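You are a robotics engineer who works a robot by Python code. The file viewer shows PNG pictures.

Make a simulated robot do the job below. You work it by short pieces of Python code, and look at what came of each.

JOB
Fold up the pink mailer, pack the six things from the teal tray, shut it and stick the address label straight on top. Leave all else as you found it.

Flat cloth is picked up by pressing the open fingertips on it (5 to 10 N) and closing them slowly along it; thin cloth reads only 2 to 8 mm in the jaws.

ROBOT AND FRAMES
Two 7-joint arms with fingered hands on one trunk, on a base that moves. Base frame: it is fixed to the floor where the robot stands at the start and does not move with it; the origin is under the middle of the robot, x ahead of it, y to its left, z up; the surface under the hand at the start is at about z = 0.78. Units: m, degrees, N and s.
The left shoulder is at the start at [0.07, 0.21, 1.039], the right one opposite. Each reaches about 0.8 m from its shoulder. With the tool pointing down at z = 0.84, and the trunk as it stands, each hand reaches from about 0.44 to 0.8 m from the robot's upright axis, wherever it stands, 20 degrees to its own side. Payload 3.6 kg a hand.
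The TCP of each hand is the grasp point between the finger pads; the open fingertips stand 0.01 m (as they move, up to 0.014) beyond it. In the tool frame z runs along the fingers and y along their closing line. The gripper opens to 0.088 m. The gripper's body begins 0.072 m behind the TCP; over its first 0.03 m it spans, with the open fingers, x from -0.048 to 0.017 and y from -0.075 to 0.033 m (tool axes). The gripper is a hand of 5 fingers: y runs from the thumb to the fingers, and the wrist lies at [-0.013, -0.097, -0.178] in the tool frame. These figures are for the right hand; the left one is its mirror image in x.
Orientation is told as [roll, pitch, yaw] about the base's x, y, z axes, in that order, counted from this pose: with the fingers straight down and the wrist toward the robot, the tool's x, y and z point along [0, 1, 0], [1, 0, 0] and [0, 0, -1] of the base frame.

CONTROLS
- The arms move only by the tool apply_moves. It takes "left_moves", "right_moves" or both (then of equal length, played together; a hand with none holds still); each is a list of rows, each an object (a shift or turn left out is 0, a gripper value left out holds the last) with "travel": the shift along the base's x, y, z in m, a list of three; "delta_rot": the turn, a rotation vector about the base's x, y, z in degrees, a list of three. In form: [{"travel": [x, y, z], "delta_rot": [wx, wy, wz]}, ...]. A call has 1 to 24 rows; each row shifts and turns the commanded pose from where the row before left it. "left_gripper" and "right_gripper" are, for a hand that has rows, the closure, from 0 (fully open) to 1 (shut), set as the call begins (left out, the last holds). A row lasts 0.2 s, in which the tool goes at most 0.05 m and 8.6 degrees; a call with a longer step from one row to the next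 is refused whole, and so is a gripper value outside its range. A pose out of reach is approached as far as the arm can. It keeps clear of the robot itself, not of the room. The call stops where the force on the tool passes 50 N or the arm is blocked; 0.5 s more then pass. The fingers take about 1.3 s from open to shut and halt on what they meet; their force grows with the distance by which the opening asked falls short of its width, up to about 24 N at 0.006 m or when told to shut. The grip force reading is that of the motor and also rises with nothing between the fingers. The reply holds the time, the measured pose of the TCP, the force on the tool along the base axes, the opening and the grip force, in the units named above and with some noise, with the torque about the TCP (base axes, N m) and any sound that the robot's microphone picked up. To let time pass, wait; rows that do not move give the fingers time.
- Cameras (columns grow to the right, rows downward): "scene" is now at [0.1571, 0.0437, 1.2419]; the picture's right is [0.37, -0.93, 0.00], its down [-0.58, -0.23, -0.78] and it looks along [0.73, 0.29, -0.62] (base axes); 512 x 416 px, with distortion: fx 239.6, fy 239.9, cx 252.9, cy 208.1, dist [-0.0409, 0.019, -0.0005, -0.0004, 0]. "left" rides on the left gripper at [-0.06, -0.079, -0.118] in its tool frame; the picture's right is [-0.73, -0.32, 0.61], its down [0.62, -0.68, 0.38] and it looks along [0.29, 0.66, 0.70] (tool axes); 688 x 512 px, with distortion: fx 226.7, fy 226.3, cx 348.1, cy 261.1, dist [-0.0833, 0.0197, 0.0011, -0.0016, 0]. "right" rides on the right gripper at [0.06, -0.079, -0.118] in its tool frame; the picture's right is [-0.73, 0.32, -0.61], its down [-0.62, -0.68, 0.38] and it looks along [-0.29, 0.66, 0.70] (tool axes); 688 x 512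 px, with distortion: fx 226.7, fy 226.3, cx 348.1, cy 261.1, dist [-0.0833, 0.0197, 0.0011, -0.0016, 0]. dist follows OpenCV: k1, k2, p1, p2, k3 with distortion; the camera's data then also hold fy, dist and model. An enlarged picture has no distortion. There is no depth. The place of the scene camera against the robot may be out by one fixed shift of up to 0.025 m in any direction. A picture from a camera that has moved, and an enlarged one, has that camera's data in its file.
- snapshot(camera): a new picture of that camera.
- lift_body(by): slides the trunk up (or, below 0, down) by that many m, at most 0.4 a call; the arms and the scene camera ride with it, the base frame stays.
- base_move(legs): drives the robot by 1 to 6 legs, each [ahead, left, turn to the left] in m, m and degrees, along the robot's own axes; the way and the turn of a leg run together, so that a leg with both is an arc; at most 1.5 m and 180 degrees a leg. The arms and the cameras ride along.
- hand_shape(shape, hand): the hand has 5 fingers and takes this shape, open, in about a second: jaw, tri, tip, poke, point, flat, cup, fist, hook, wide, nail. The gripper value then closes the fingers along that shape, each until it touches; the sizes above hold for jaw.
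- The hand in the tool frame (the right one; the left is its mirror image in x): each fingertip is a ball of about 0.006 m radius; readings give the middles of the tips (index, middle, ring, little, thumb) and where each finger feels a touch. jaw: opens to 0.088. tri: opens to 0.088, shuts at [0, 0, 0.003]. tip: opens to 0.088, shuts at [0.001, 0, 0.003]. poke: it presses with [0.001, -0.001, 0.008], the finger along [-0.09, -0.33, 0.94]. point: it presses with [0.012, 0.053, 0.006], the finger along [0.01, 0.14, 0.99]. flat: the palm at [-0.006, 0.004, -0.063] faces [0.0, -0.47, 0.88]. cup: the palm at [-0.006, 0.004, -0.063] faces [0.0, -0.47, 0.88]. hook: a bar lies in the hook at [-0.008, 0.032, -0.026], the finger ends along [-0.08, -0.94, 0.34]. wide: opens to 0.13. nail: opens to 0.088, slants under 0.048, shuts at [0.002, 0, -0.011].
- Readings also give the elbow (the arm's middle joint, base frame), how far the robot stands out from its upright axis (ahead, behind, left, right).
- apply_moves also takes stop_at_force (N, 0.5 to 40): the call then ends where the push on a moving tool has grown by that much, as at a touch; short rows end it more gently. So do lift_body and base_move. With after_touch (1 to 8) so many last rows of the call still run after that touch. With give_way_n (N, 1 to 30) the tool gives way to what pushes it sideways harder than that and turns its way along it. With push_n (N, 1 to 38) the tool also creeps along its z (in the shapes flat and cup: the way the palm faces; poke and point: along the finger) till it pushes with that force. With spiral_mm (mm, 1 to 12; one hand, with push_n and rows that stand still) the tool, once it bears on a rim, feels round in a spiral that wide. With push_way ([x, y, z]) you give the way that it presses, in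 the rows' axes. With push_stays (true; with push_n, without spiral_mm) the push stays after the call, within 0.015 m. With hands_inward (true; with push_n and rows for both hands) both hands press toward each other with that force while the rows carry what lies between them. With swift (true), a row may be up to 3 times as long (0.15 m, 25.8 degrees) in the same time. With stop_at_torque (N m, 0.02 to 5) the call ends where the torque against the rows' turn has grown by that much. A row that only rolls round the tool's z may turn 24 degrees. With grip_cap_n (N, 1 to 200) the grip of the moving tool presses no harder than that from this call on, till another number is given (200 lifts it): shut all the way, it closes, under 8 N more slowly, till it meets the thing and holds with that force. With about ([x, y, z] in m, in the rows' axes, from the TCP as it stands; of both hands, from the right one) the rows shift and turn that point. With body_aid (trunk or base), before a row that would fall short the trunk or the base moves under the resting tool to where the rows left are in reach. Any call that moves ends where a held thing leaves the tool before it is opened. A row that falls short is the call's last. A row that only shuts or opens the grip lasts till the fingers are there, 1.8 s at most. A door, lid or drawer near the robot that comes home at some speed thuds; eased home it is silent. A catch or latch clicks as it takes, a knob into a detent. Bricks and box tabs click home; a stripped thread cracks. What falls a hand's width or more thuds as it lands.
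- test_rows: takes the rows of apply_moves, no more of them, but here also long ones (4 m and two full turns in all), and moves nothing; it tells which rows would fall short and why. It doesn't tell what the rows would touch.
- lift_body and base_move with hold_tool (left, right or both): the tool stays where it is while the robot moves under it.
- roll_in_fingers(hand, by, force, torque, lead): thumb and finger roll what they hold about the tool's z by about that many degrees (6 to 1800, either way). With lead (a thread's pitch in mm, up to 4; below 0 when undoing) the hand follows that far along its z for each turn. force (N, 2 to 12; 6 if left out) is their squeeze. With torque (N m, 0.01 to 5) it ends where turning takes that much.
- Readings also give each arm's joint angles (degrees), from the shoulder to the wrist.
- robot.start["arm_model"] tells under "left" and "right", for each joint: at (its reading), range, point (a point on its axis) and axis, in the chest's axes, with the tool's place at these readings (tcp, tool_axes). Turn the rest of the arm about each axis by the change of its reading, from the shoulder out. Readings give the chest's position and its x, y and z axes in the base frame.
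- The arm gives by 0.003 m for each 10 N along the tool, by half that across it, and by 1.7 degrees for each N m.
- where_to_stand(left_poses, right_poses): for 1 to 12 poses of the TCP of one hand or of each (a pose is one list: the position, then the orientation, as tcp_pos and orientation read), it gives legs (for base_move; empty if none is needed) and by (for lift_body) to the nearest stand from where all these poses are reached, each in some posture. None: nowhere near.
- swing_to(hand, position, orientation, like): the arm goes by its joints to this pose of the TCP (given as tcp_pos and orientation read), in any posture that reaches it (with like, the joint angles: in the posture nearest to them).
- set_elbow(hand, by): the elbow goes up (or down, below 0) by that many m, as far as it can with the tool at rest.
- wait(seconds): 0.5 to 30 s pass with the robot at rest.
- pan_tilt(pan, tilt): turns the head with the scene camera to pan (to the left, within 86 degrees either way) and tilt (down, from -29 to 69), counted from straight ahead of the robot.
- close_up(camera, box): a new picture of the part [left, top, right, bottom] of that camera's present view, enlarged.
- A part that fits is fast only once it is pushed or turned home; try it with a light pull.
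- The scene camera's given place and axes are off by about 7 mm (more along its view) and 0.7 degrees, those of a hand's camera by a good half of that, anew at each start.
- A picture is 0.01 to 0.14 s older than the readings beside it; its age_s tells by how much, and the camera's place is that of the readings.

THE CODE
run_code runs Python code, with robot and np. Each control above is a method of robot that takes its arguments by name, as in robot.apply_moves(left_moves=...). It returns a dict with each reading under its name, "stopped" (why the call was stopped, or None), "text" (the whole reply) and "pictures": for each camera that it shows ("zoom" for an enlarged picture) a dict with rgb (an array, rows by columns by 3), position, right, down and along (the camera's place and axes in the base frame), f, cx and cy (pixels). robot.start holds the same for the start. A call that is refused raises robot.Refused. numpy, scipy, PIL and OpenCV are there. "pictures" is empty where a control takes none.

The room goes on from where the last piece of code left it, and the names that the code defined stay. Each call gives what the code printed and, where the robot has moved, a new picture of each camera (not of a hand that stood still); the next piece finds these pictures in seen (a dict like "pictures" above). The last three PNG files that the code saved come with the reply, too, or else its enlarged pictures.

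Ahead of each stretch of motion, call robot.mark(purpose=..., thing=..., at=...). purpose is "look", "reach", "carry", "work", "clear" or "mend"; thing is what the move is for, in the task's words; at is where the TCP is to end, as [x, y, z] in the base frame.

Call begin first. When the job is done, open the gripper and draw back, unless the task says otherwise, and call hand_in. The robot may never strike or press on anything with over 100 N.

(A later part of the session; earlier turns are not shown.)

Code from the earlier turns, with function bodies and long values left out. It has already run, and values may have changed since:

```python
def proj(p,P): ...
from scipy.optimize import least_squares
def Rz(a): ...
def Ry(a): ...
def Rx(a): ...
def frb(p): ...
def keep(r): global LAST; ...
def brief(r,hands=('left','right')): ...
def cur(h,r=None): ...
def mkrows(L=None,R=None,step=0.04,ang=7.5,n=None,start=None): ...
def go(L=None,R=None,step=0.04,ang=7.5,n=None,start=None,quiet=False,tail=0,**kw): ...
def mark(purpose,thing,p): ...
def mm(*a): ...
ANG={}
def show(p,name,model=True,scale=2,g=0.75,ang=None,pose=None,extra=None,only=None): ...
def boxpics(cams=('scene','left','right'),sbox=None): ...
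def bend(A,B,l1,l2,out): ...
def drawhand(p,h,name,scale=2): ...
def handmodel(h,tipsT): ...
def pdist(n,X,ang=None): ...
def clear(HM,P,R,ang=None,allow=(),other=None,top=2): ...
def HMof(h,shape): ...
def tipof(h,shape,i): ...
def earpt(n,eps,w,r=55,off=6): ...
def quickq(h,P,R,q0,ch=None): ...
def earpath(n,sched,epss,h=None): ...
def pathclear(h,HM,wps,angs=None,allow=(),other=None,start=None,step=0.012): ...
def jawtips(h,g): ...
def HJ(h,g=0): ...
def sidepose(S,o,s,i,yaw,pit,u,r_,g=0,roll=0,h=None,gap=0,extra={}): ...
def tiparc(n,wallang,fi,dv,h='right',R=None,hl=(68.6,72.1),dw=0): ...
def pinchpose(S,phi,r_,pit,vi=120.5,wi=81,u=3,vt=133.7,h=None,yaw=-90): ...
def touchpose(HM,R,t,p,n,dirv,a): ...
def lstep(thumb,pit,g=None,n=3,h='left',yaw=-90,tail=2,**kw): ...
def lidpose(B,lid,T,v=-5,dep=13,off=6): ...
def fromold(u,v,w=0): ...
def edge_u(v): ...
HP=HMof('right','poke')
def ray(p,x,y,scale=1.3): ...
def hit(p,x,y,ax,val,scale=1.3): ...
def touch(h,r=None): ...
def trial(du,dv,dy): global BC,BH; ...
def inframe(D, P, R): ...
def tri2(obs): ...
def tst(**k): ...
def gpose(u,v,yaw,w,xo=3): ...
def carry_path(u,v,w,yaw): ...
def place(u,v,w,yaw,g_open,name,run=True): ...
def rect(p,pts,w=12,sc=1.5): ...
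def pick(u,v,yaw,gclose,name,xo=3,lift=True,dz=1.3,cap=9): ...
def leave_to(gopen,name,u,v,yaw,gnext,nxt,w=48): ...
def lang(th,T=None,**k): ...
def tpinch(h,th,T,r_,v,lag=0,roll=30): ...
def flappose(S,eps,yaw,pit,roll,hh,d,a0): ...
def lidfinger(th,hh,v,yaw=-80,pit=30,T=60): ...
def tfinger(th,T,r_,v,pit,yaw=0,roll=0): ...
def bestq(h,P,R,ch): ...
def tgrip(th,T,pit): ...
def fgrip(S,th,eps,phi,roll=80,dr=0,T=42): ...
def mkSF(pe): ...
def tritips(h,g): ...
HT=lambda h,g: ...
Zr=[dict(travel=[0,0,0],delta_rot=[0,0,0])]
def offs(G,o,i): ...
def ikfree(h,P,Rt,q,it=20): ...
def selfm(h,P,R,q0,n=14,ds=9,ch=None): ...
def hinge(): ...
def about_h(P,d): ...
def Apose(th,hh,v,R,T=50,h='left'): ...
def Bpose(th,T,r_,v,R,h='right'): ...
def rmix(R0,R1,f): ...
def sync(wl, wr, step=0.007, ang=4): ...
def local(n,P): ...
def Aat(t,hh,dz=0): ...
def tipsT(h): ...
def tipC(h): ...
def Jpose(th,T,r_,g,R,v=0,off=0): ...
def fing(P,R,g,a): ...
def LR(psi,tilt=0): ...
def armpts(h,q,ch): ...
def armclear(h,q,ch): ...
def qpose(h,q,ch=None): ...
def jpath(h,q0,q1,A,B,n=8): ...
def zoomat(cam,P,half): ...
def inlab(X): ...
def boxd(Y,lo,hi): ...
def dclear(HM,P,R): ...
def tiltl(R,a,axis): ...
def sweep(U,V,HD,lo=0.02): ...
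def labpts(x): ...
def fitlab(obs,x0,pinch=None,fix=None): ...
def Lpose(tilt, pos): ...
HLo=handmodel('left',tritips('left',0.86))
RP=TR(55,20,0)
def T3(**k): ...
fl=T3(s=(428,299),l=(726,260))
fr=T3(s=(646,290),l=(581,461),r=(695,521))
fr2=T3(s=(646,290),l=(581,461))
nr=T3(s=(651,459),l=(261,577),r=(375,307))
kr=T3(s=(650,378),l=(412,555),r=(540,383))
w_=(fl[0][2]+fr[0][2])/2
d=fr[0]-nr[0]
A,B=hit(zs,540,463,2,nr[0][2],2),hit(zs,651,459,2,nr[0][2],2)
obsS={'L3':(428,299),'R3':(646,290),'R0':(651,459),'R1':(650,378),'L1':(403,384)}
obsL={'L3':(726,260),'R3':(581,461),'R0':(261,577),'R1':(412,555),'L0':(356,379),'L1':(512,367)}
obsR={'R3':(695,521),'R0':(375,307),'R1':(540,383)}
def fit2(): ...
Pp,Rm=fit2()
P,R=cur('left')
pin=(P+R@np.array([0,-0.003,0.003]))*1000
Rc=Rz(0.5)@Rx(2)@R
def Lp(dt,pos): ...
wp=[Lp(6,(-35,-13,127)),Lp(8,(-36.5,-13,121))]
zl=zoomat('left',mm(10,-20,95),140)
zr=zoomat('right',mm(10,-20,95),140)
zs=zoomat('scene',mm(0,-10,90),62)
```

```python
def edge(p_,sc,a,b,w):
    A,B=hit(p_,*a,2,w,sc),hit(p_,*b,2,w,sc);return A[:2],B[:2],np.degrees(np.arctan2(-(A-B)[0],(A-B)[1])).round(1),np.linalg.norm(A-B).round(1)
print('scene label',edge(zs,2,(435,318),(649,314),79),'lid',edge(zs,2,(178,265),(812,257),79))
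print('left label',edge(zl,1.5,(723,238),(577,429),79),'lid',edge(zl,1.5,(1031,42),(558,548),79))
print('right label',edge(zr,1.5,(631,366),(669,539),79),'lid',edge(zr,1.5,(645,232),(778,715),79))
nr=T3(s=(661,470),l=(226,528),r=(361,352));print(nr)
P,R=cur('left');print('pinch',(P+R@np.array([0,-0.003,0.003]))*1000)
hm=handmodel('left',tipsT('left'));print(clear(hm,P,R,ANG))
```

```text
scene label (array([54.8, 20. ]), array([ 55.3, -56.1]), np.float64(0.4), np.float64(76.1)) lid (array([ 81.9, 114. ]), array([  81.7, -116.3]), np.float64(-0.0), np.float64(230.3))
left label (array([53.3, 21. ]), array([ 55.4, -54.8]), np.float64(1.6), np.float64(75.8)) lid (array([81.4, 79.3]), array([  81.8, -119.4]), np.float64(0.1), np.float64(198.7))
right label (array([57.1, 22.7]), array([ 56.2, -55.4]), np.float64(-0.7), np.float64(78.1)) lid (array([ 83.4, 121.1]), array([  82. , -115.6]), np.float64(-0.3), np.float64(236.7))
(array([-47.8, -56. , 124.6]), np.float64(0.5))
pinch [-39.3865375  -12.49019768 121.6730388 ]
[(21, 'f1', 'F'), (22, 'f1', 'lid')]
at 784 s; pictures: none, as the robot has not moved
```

```python
PK=np.array([0.001,-0.001,0.008])
def Pk(u,v,w,R=None): 
    R=RP if R is None else R
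    return mm(u,v,w)-R@PK,R
Rn=cur('left')[1]
def Lp2(dt,pos):
    Rr=Ry(dt)@Rn;return np.array(pos)/1000-Rr@np.array([0,-0.003,0.003]),Rr
wl=[Lp2(5,(-43,-12.5,113.5)),Lp2(10,(-45.3,-12.5,106.5))]
wr=[Pk(33,-50,135),Pk(35,-18,100)]
print(clear(HLo,*wl[-1],ANG,other=(HP,*Pk(35,-18,78)),top=3),tst(L=wl,R=wr+[Pk(35,-18,70)]))
mark('work','address label',Pk(35,-18,78)[0])
r=go(L=wl,R=wr,step=0.016,ang=3)
r=go(R=[Pk(35,-18,70)],step=0.004,stop_at_force=4);brief(r,['left'])
print(touch('right'),(cur('right')[0]+cur('right')[1]@PK)*1000)
zl=zoomat('left',mm(10,-20,90),140);zr=zoomat('right',mm(10,-20,90),140);zs=zoomat('scene',mm(0,-10,90),62)
show(zs,'a.png',scale=2,model=False);show(zl,'b.png',scale=1.5,model=False,g=0.6);show(zr,'c.png',scale=1.5,model=False,g=0.6)
```

```text
[(7, 'f1', 'F'), (8, 'f1', 'lid'), (9, 'f1', 'T')] every row is in reach
t 786.2 stopped: None base [-0.1665, 0.3768, 17.5]
  left uvw [-47.8 -10.8 104.5] ori [32.6, 59.3, -164.2] F [ 0.  -0.5  0.1] open 0.0 grip 6.0 q [81.4, 38.4, -113.1, 107.6, 60.8, -36.4, -124.0]
  right uvw [ 34.7 -19.2 107.6] ori [0.1, -19.8, 74.0] F [-0.7  0.5  0.4] open 0.0001 grip 0.1 q [49.7, 20.6, -64.5, 77.5, 64.4, -33.2, -15.1]
    left_touch : [[-0.0085, -0.002, 0.0037], [0.0066, -0.0028, 0.0028], None, None, [-0.0002, -0.003, 0.0026]]
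    left joints allow a turn about the tool's z of : [80.0, -210.0]
    right joints allow a turn about the tool's z of : [90.0, -70.0]
t 788.4 stopped: stopped in row 8 (right hand): the force on the tool changed by as much as was asked; the commanded pose now lies on the row's line, as far along as the tool got base [-0.1665, 0.3767, 17.5]
  right uvw [ 35.9 -19.8  85.2] ori [0.1, -19.8, 74.0] F [0.5 0.6 0.3] open 0.0001 grip 0.1 q [48.4, 19.3, -65.0, 73.6, 66.8, -30.7, -19.5]
    left_touch : [[-0.0076, -0.0019, 0.0027], [0.0077, -0.002, 0.0033], None, None, [-0.0003, -0.0035, 0.0035]]
    right_touch : [[0.0023, 0.0006, 0.0079], None, None, None, None]
    right joints allow a turn about the tool's z of : [90.0, -60.0]
    stopped in row 8 (right hand) : the force on the tool changed by as much as was asked; the commanded pose now lies on the row's line, as far along as the tool got
t 788.4 stopped: stopped in row 8 (right hand): the force on the tool changed by as much as was asked; the commanded pose now lies on the row's line, as far along as the tool got base [-0.1665, 0.3767, 17.5]
  left uvw [-47.8 -11.  104.3] ori [32.6, 59.3, -164.2] F [-0.4  0.4  0.9] open 0.0 grip 6.1 q [81.4, 38.4, -113.1, 107.6, 60.8, -36.4, -124.0]
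    left_touch : [[-0.0076, -0.0019, 0.0027], [0.0077, -0.002, 0.0033], None, None, [-0.0003, -0.0035, 0.0035]]
    right_touch : [[0.0023, 0.0006, 0.0079], None, None, None, None]
    right joints allow a turn about the tool's z of : [90.0, -60.0]
    stopped in row 8 (right hand) : the force on the tool changed by as much as was asked; the commanded pose now lies on the row's line, as far along as the tool got
[[35.9, -15.8, 77.9], None, None, None, None] [ 36.07997368 -17.73907402  77.29660514]
at 788 s; pictures: scene, right, left, a.png, b.png, c.png
```

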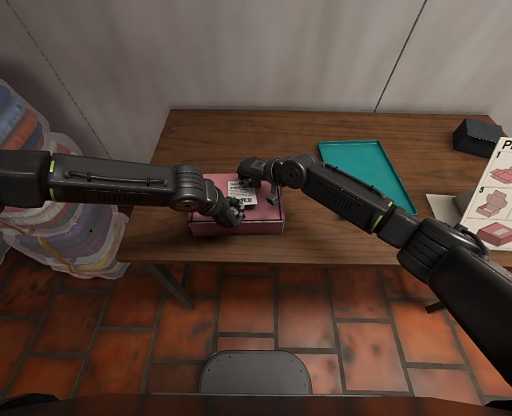

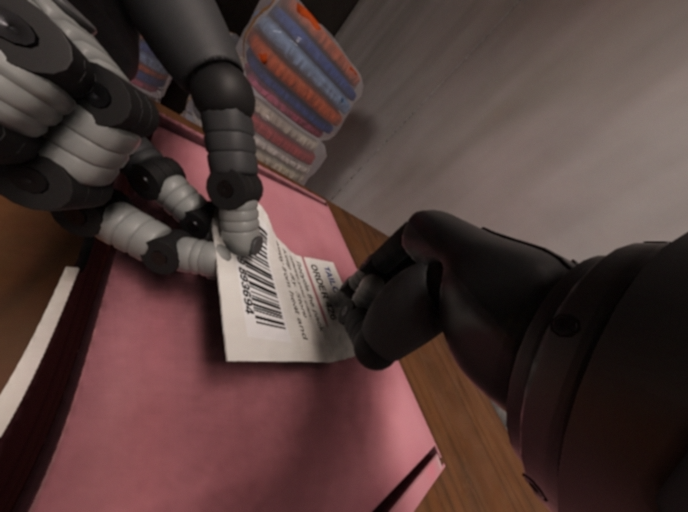

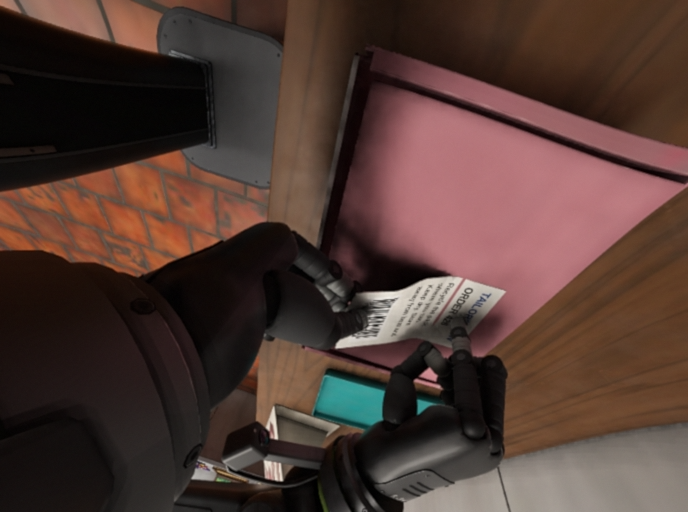

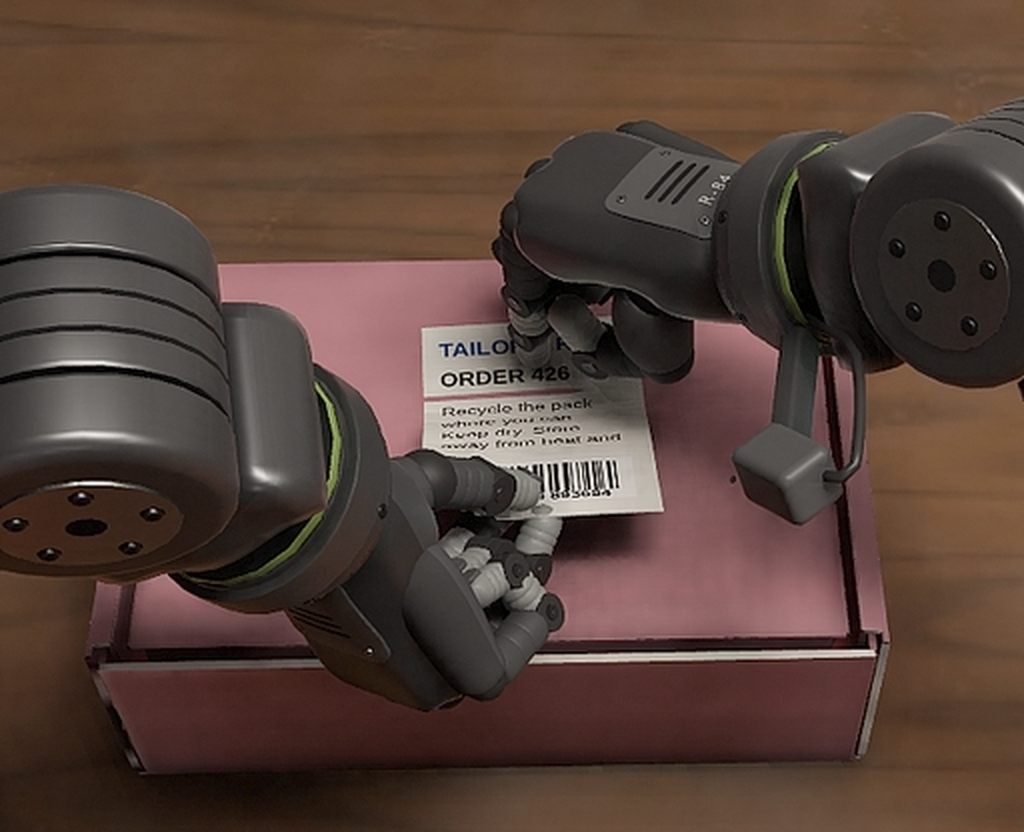

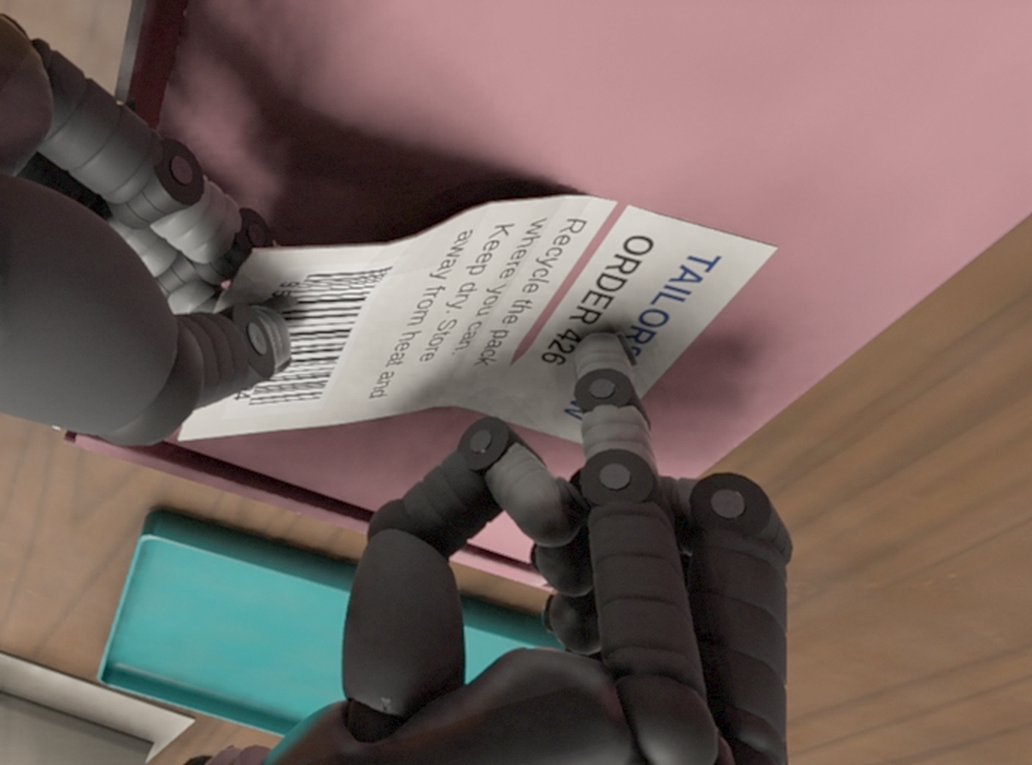

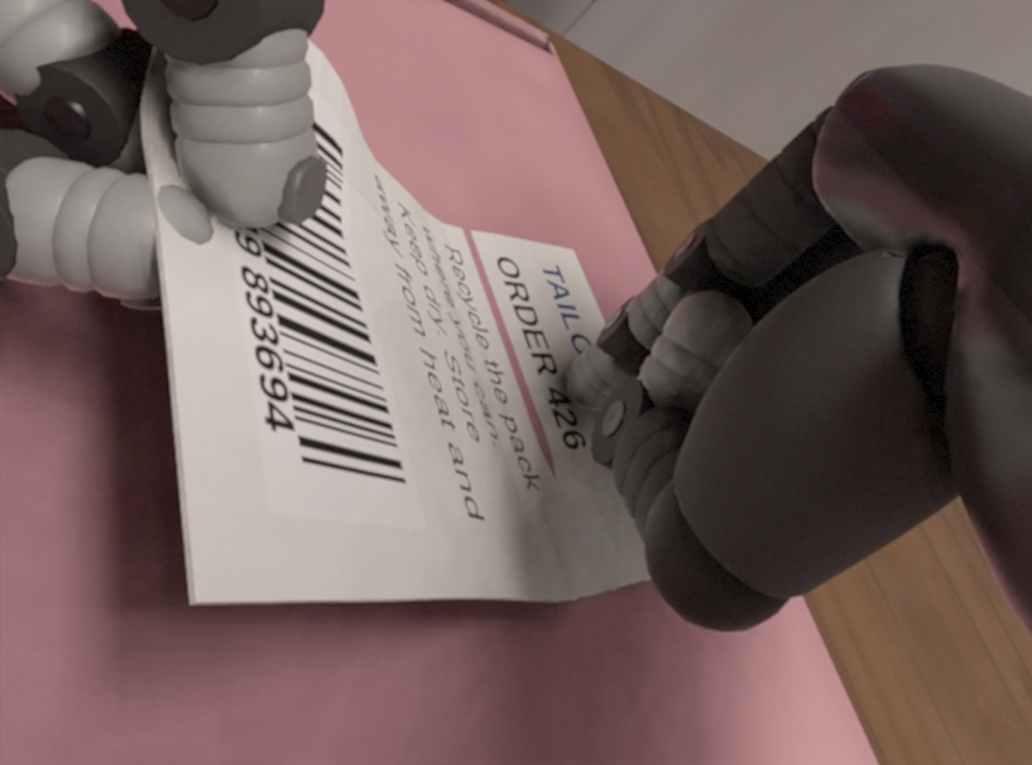

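```python
print('left far edge',edge(zl,1.5,(777,247),(641,394),78.5),'lid',edge(zl,1.5,(1031,213),(705,474),79))
A,B=hit(zl,628,205,2,78,1.5),hit(zl,777,247,2,78.5,1.5);print('left side edge',A,B,np.degrees(np.arctan2(*(B-A)[[1,0]])).round(1))
print('scene far edge',edge(zs,2,(421,327),(505,323),78.5),'stripe',edge(zs,2,(423,399),(600,392),78),'lid',edge(zs,2,(220,263),(495,259),79))
print('right',edge(zr,1.5,(573,248),(603,318),78.5),edge(zr,1.5,(470,230),(553,472),78),'lid',edge(zr,1.5,(553,45),(876,764),79))
```

```text
left far edge (array([50.1, 26.5]), array([ 52.7, -26.1]), np.float64(2.8), np.float64(52.7)) lid (array([81.7, 50.3]), array([ 82.8, -47.1]), np.float64(0.6), np.float64(97.4))
left side edge [19.3 25.1 78. ] [50.1 26.5 78.5] 2.6
scene far edge (array([51.1, 25.2]), array([52.4, -4.5]), np.float64(2.5), np.float64(29.7)) stripe (array([18.7, 23.3]), array([ 20.7, -37.8]), np.float64(1.9), np.float64(61.1)) lid (array([82.5, 99.2]), array([82.8, -0.5]), np.float64(0.2), np.float64(99.7))
right (array([51.5, 26.1]), array([52.5,  6. ]), np.float64(2.8), np.float64(20.1)) (array([20. , 22.9]), array([ 22.1, -31. ]), np.float64(2.2), np.float64(53.9)) lid (array([ 82.5, 119.7]), array([ 81.8, -90.7]), np.float64(-0.2), np.float64(210.4))
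at 788 s; pictures: none, as the robot has not moved
```

```python
P,R=cur('left');C=mm(36,-16,0);C[2]=P[2]
r=go(L=[(C+Rz(-2.3)@(P-C),Rz(-2.3)@R)],step=0.002,ang=1.2,tail=3)
zl=zoomat('left',mm(10,-20,90),140);zs=zoomat('scene',mm(0,-10,90),62)
show(zs,'a.png',scale=2,model=False);show(zl,'b.png',scale=1.5,model=False,g=0.6)
```

```text
t 789.9 stopped: None base [-0.1665, 0.3768, 17.5]
  left uvw [-47.5  -4.6 106.4] ori [32.7, 59.3, -166.0] F [ 0.6 -1.1 -0.5] open 0.0 grip 5.9 q [82.5, 39.1, -114.1, 107.1, 64.3, -34.9, -129.0]
    left_mean force : [-0.49, 0.05, 0.04]
    left_touch : [[-0.0077, -0.0019, 0.0041], [0.0072, -0.0011, 0.0026], None, None, [-0.0003, -0.0029, 0.0034]]
    right_mean force : [-0.12, -0.06, 0.21]
    right_touch : [[0.0011, -0.0017, 0.0086], None, None, None, None]
    left joints allow a turn about the tool's z of : [90.0, -220.0]
at 790 s; pictures: scene, left, a.png, b.png
```

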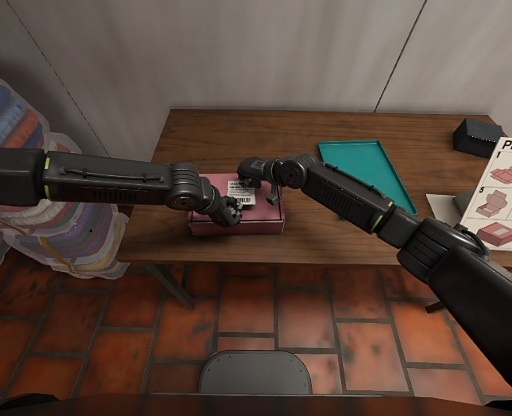

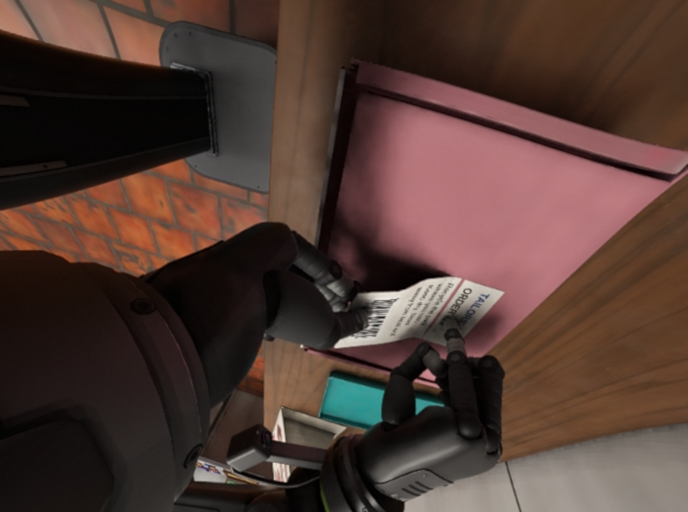

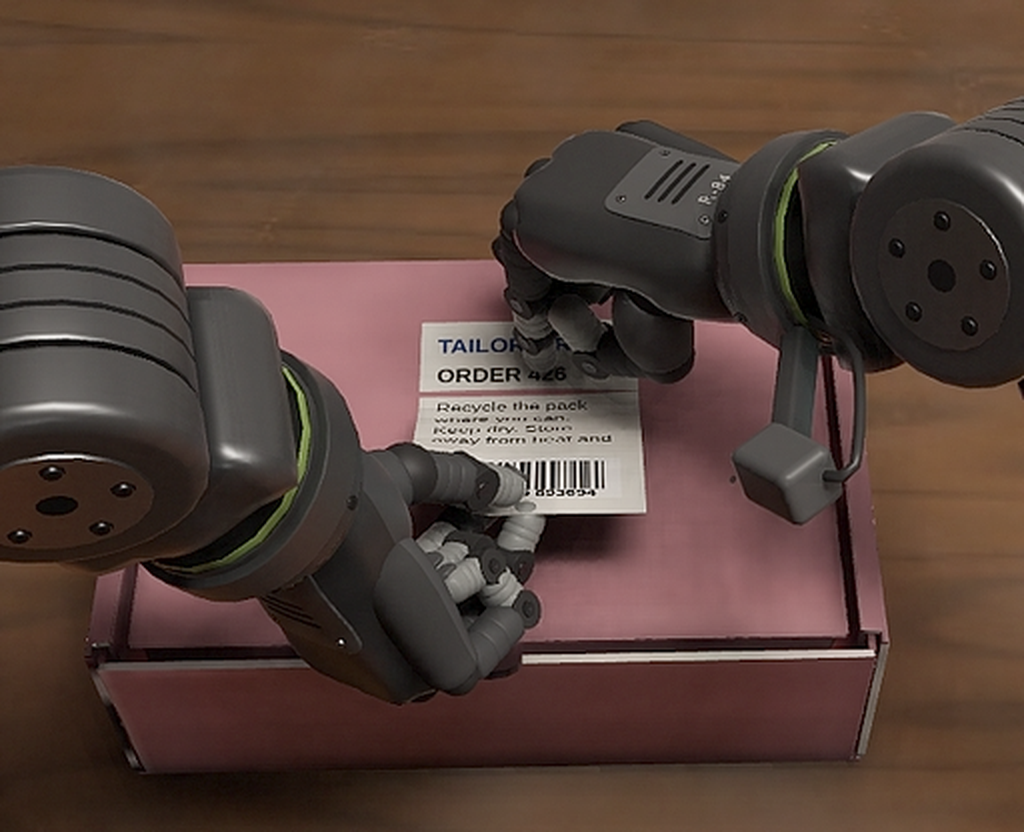

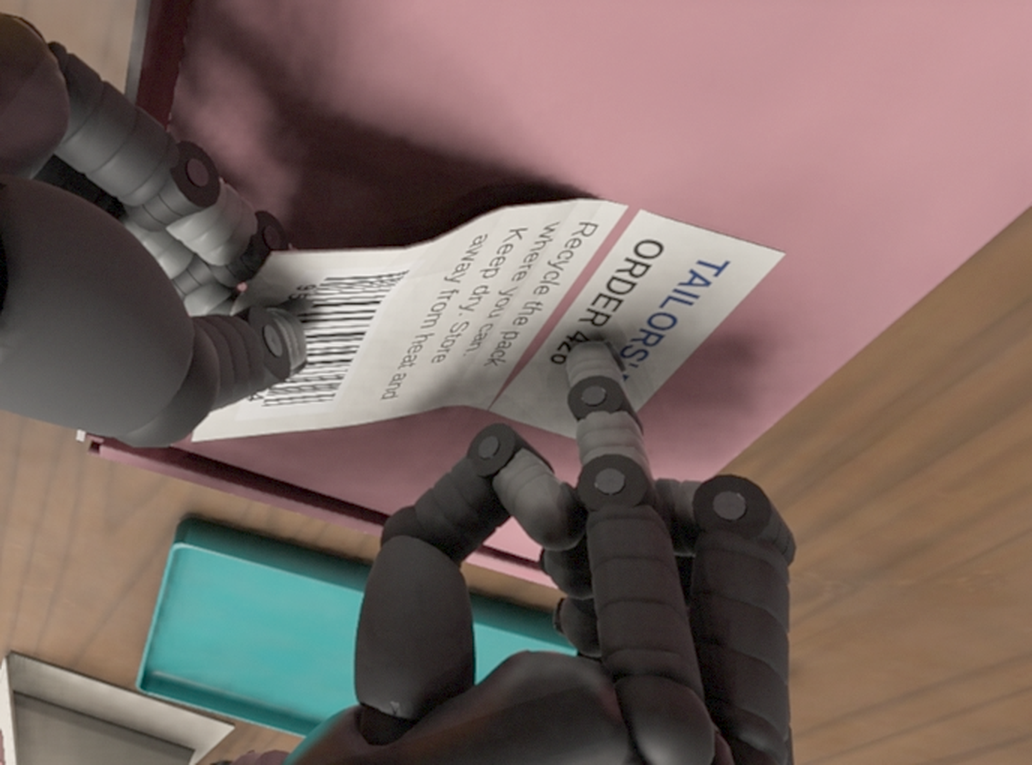

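```python
print('left far edge',edge(zl,1.5,(785,251),(639,408),78.5),'lid',edge(zl,1.5,(1031,207),(722,471),79))
A,B=hit(zl,641,209,2,78,1.5),hit(zl,785,251,2,78.5,1.5);print('left side edge',A,B,np.degrees(np.arctan2(*(B-A)[[1,0]])).round(1))
print('scene far edge',edge(zs,2,(421,323),(510,323),78.5),'stripe',edge(zs,2,(419,395),(637,391),78),'lid',edge(zs,2,(190,264),(495,259),79))
```

```text
left far edge (array([54.2, 25.3]), array([ 54.8, -32.5]), np.float64(0.6), np.float64(57.8)) lid (array([84.1, 49.7]), array([ 84.6, -46.6]), np.float64(0.3), np.float64(96.3))
left side edge [24.  25.3 78. ] [54.2 25.3 78.5] 0.0
scene far edge (array([53. , 25.3]), array([52.4, -6.3]), np.float64(-1.1), np.float64(31.6)) stripe (array([20.6, 24.8]), array([ 21. , -50.7]), np.float64(0.3), np.float64(75.5)) lid (array([ 82.3, 110. ]), array([82.8, -0.5]), np.float64(0.3), np.float64(110.5))
at 790 s; pictures: none, as the robot has not moved
```

```python
r=keep(robot.apply_moves(right_moves=Zr*8,push_n=7,push_stays=True));brief(r,['right'])
print((cur('right')[0]+cur('right')[1]@PK)*1000)
P,R=cur('left')
wl=[(P+mm(-28,3,8),R,0.25),(P+mm(-55,55,40),R,0.7),(mm(-75,175,190),R)]
print(pathclear('left',HT('left',0.82),wl,ANG,other=(HP,*cur('right'))),tst(L=wl))
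mark('clear','address label',wl[-1][0])
rows,n=mkrows(L=wl,step=0.03)
r=keep(robot.apply_moves(left_moves=Zr*2+rows['left_moves'],left_gripper=0.82));brief(r,['left','right'])
zr=zoomat('right',mm(0,-15,85),170);zs=zoomat('scene',mm(0,-10,90),62)
show(zs,'a.png',scale=2,model=False);show(zr,'c.png',scale=1.5,model=False,g=0.6)
```

```text
t 792.1 stopped: None base [-0.1665, 0.3768, 17.5]
  right uvw [ 36.1 -20.2  85.2] ori [0.2, -20.5, 74.0] F [-2.2 -1.   7.5] open 0.0001 grip 0.1 q [48.2, 19.3, -64.8, 73.2, 67.9, -30.1, -20.9]
    left_mean force : [1.08, 0.25, -0.69]
    left_touch : [[-0.0079, -0.0014, 0.0028], [0.007, -0.0028, 0.0035], None, None, [-0.0014, -0.0031, 0.003]]
    right_mean force : [-0.7, -0.99, 6.44]
    right_still pressing with : 7
    right_touch : [[0.0034, 0.0032, 0.0093], None, None, None, None]
    right joints allow a turn about the tool's z of : [0.0, -60.0]
[ 36.30793895 -18.03528598  77.32046596]
[((6, 'f1', 'F'), (np.float64(-48.0), np.float64(-5.0), np.float64(106.0))), ((7, 'f1', 'F'), (np.float64(-51.0), np.float64(-5.0), np.float64(107.0))), ((8, 'f1', 'F'), (np.float64(-53.0), np.float64(-4.0), np.float64(108.0)))] every row is in reach
t 797.1 stopped: None base [-0.1665, 0.3767, 17.5]
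  left uvw [-73.6 170.  186.8] ori [32.8, 59.4, -166.5] F [ 0.6 -0.6 -0.3] open 0.0162 grip 0.1 q [95.6, 73.6, -115.2, 118.6, 93.3, -42.7, -169.7]
  right uvw [ 35.6 -19.6  84.8] ori [0.2, -20.3, 74.0] F [-2.2  0.4  5.7] open 0.0001 grip 0.0 q [48.2, 19.2, -64.8, 73.1, 67.9, -30.3, -20.7]
    right_still pressing with : 7
    right_touch : [[0.0056, -0.005, 0.0071], None, None, None, None]
    left joints allow a turn about the tool's z of : [130.0, -10.0]
at 797 s; pictures: scene, left, a.png, c.png
```

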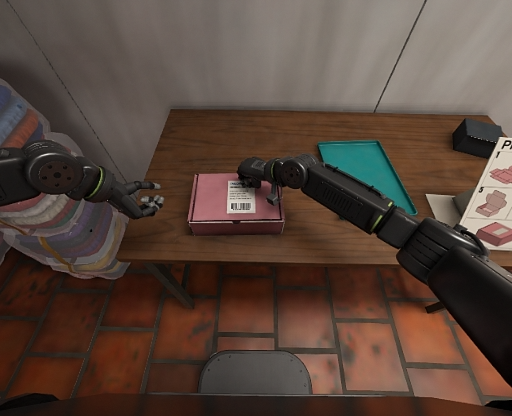

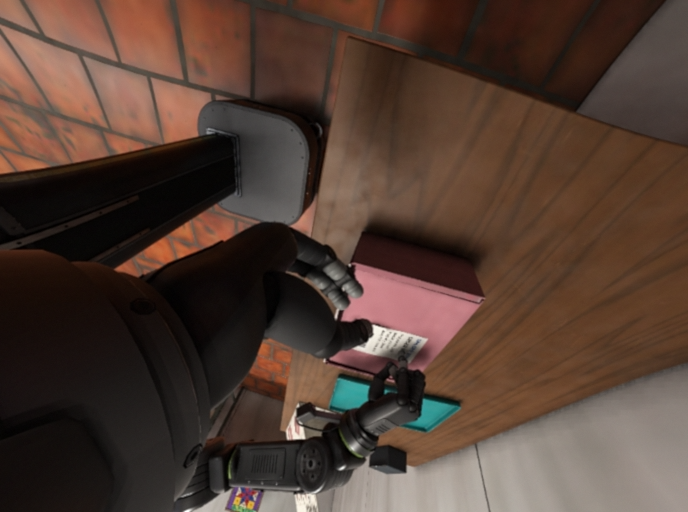

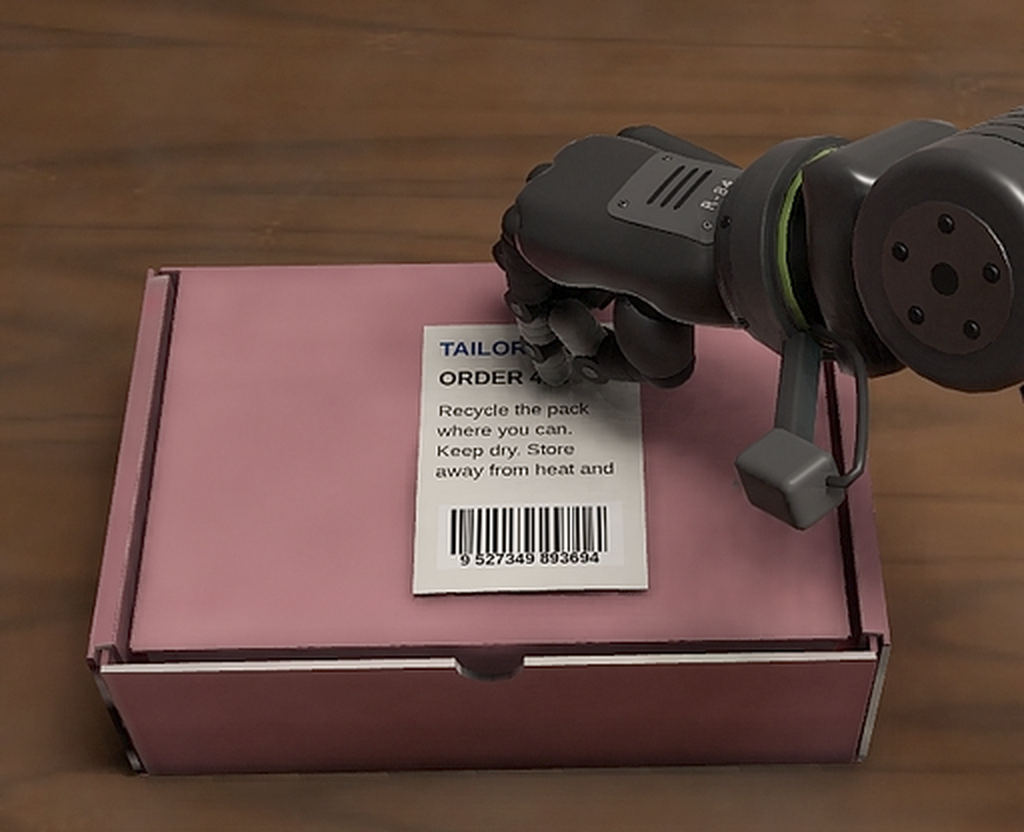

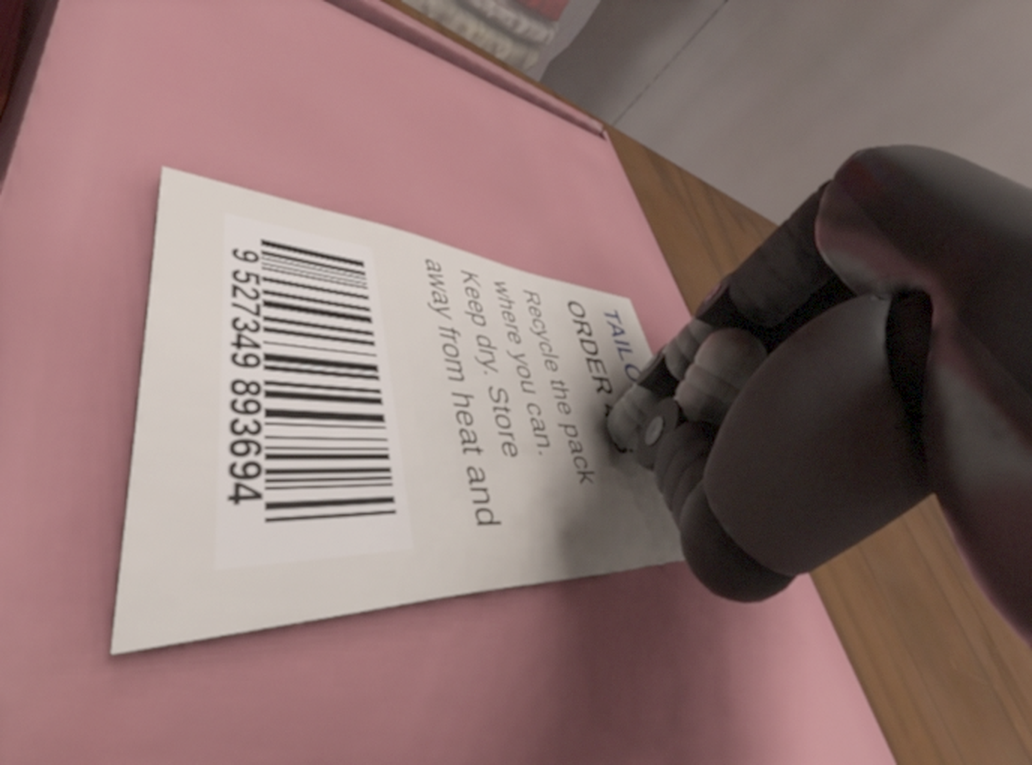

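```python
def lidw(u): return 77.3+(u-36)*0.036
def dab(u,v,N=8,hold=7):
    P,R=cur('right');T0=(P+R@PK)*1000
    mark('work','address label',Pk(u,v,lidw(u))[0])
    go(R=[Pk(T0[0]+0.1*(u-T0[0]),T0[1]+0.1*(v-T0[1]),T0[2]+9),Pk(u-0.1*(u-T0[0]),v-0.1*(v-T0[1]),lidw(u)+10),Pk(u,v,lidw(u)+1.5)],step=0.012,quiet=True)
    r=keep(robot.apply_moves(right_moves=Zr*hold,push_n=N));P,R=cur('right')
    print(((P+R@PK)*1000).round(1),r['right_wrist_force'],r.get('right_mean force'),r['stopped'],[ (k,v_) for k,v_ in r.items() if 'heard' in k or 'sound' in k]);return r
r=dab(-4,-13)
r=dab(-43,-13)
zr=zoomat('right',mm(-10,-15,80),200);zs=zoomat('scene',mm(0,-10,90),62)
show(zs,'a.png',scale=2,model=False);show(zr,'c.png',scale=1.5,model=False,g=0.6)
```

```text
[ -3.4 -10.9  75.9] [-0.3, -0.9, 7.3] [-0.09, -0.01, 6.17] None []
[-45.3 -13.8  74.9] [0.7, 0.3, 6.7] [0.68, 0.16, 7.84] None []
at 804 s; pictures: scene, right, a.png, c.png
```

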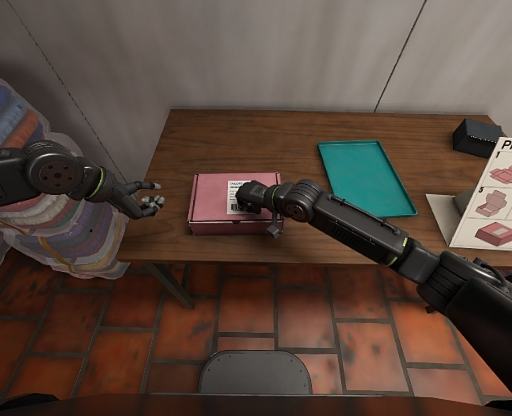

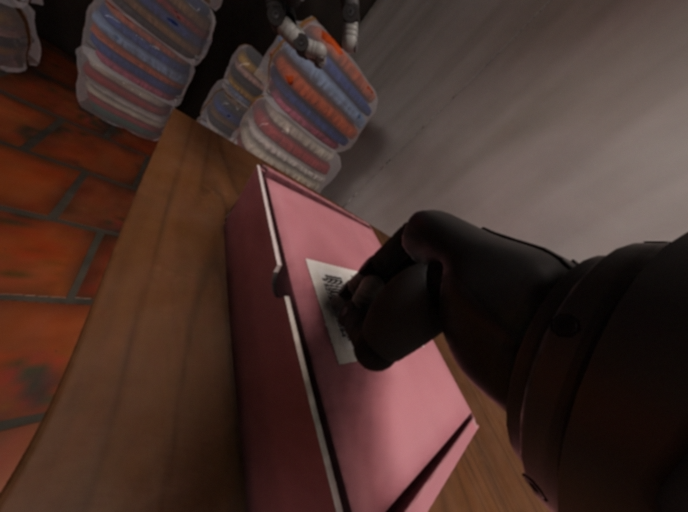

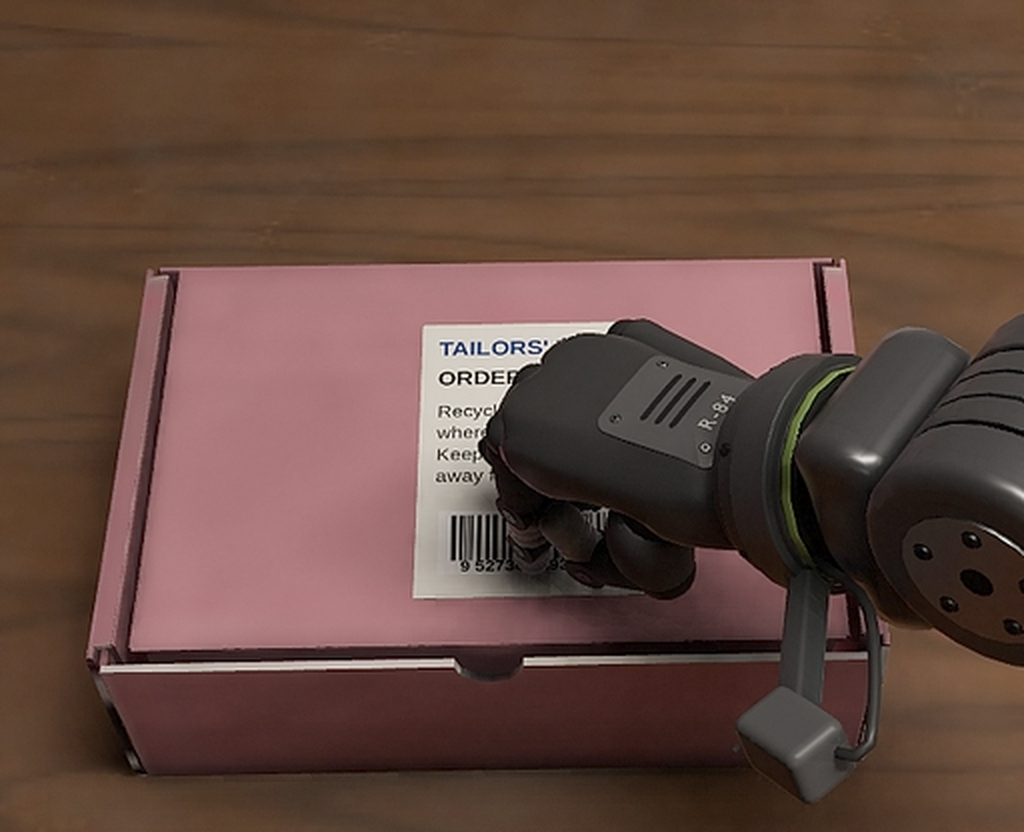

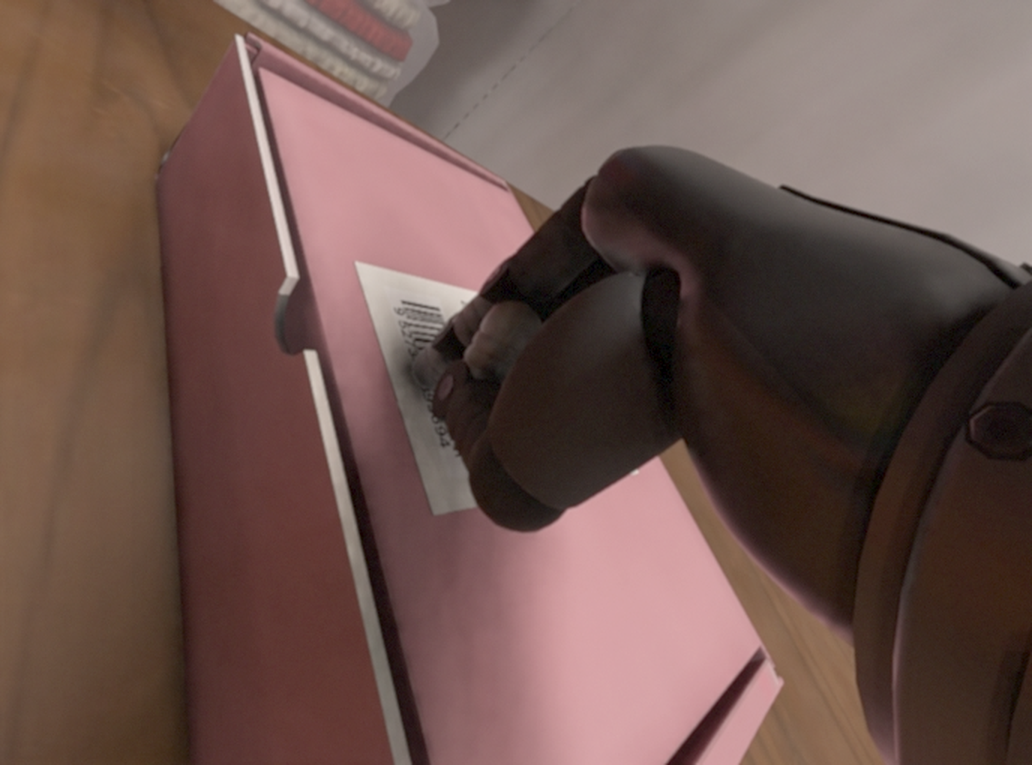

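```python
for u,v in ((-49,12),(40,12),(40,-38),(-49,-38)): r=dab(u,v,N=7,hold=5)
P,R=cur('right')
wr=[(P+mm(0,-3,25),R,0.5),(mm(-50,-170,200),R)]
print(tst(R=wr))
mark('clear','address label',wr[-1][0])
r=go(R=wr,step=0.03,tail=2)
zs=zoomat('scene',mm(0,-5,70),62);zr=zoomat('right',mm(0,-15,80),120);zl=zoomat('left',mm(0,-15,80),90)
show(zs,'a.png',scale=2,model=False);show(zr,'c.png',scale=1.5,model=False,g=0.6);show(zl,'b.png',scale=1.5,model=False,g=0.6)
```

```text
[-47.7  12.6  73.4] [-0.8, -2.9, 6.8] [-0.37, -2.15, 7.1] None []
[39.9 10.4 77.1] [-2.9, -0.9, 5.3] [-0.96, -1.2, 6.25] None []
[ 38.3 -36.5  77.3] [-0.6, 2.3, 5.9] [-0.67, 0.82, 5.39] None []
[-48.  -37.7  74.1] [2.8, 0.7, 6.0] [1.52, -0.61, 6.75] None []
every row is in reach
t 820.4 stopped: None base [-0.1665, 0.3767, 17.5]
  right uvw [ -51.1 -169.9  195.3] ori [-0.1, -19.7, 74.2] F [0.2 1.2 0.3] open 0.0001 grip 0.1 q [43.0, 53.4, -52.7, 111.7, 76.0, -40.4, -13.7]
    left_mean force : [-0.06, -0.11, 0.0]
    right_mean force : [-0.29, -0.47, 0.13]
    right joints allow a turn about the tool's z of : [70.0, -170.0]
at 820 s; pictures: scene, right, a.png, c.png, b.png
```

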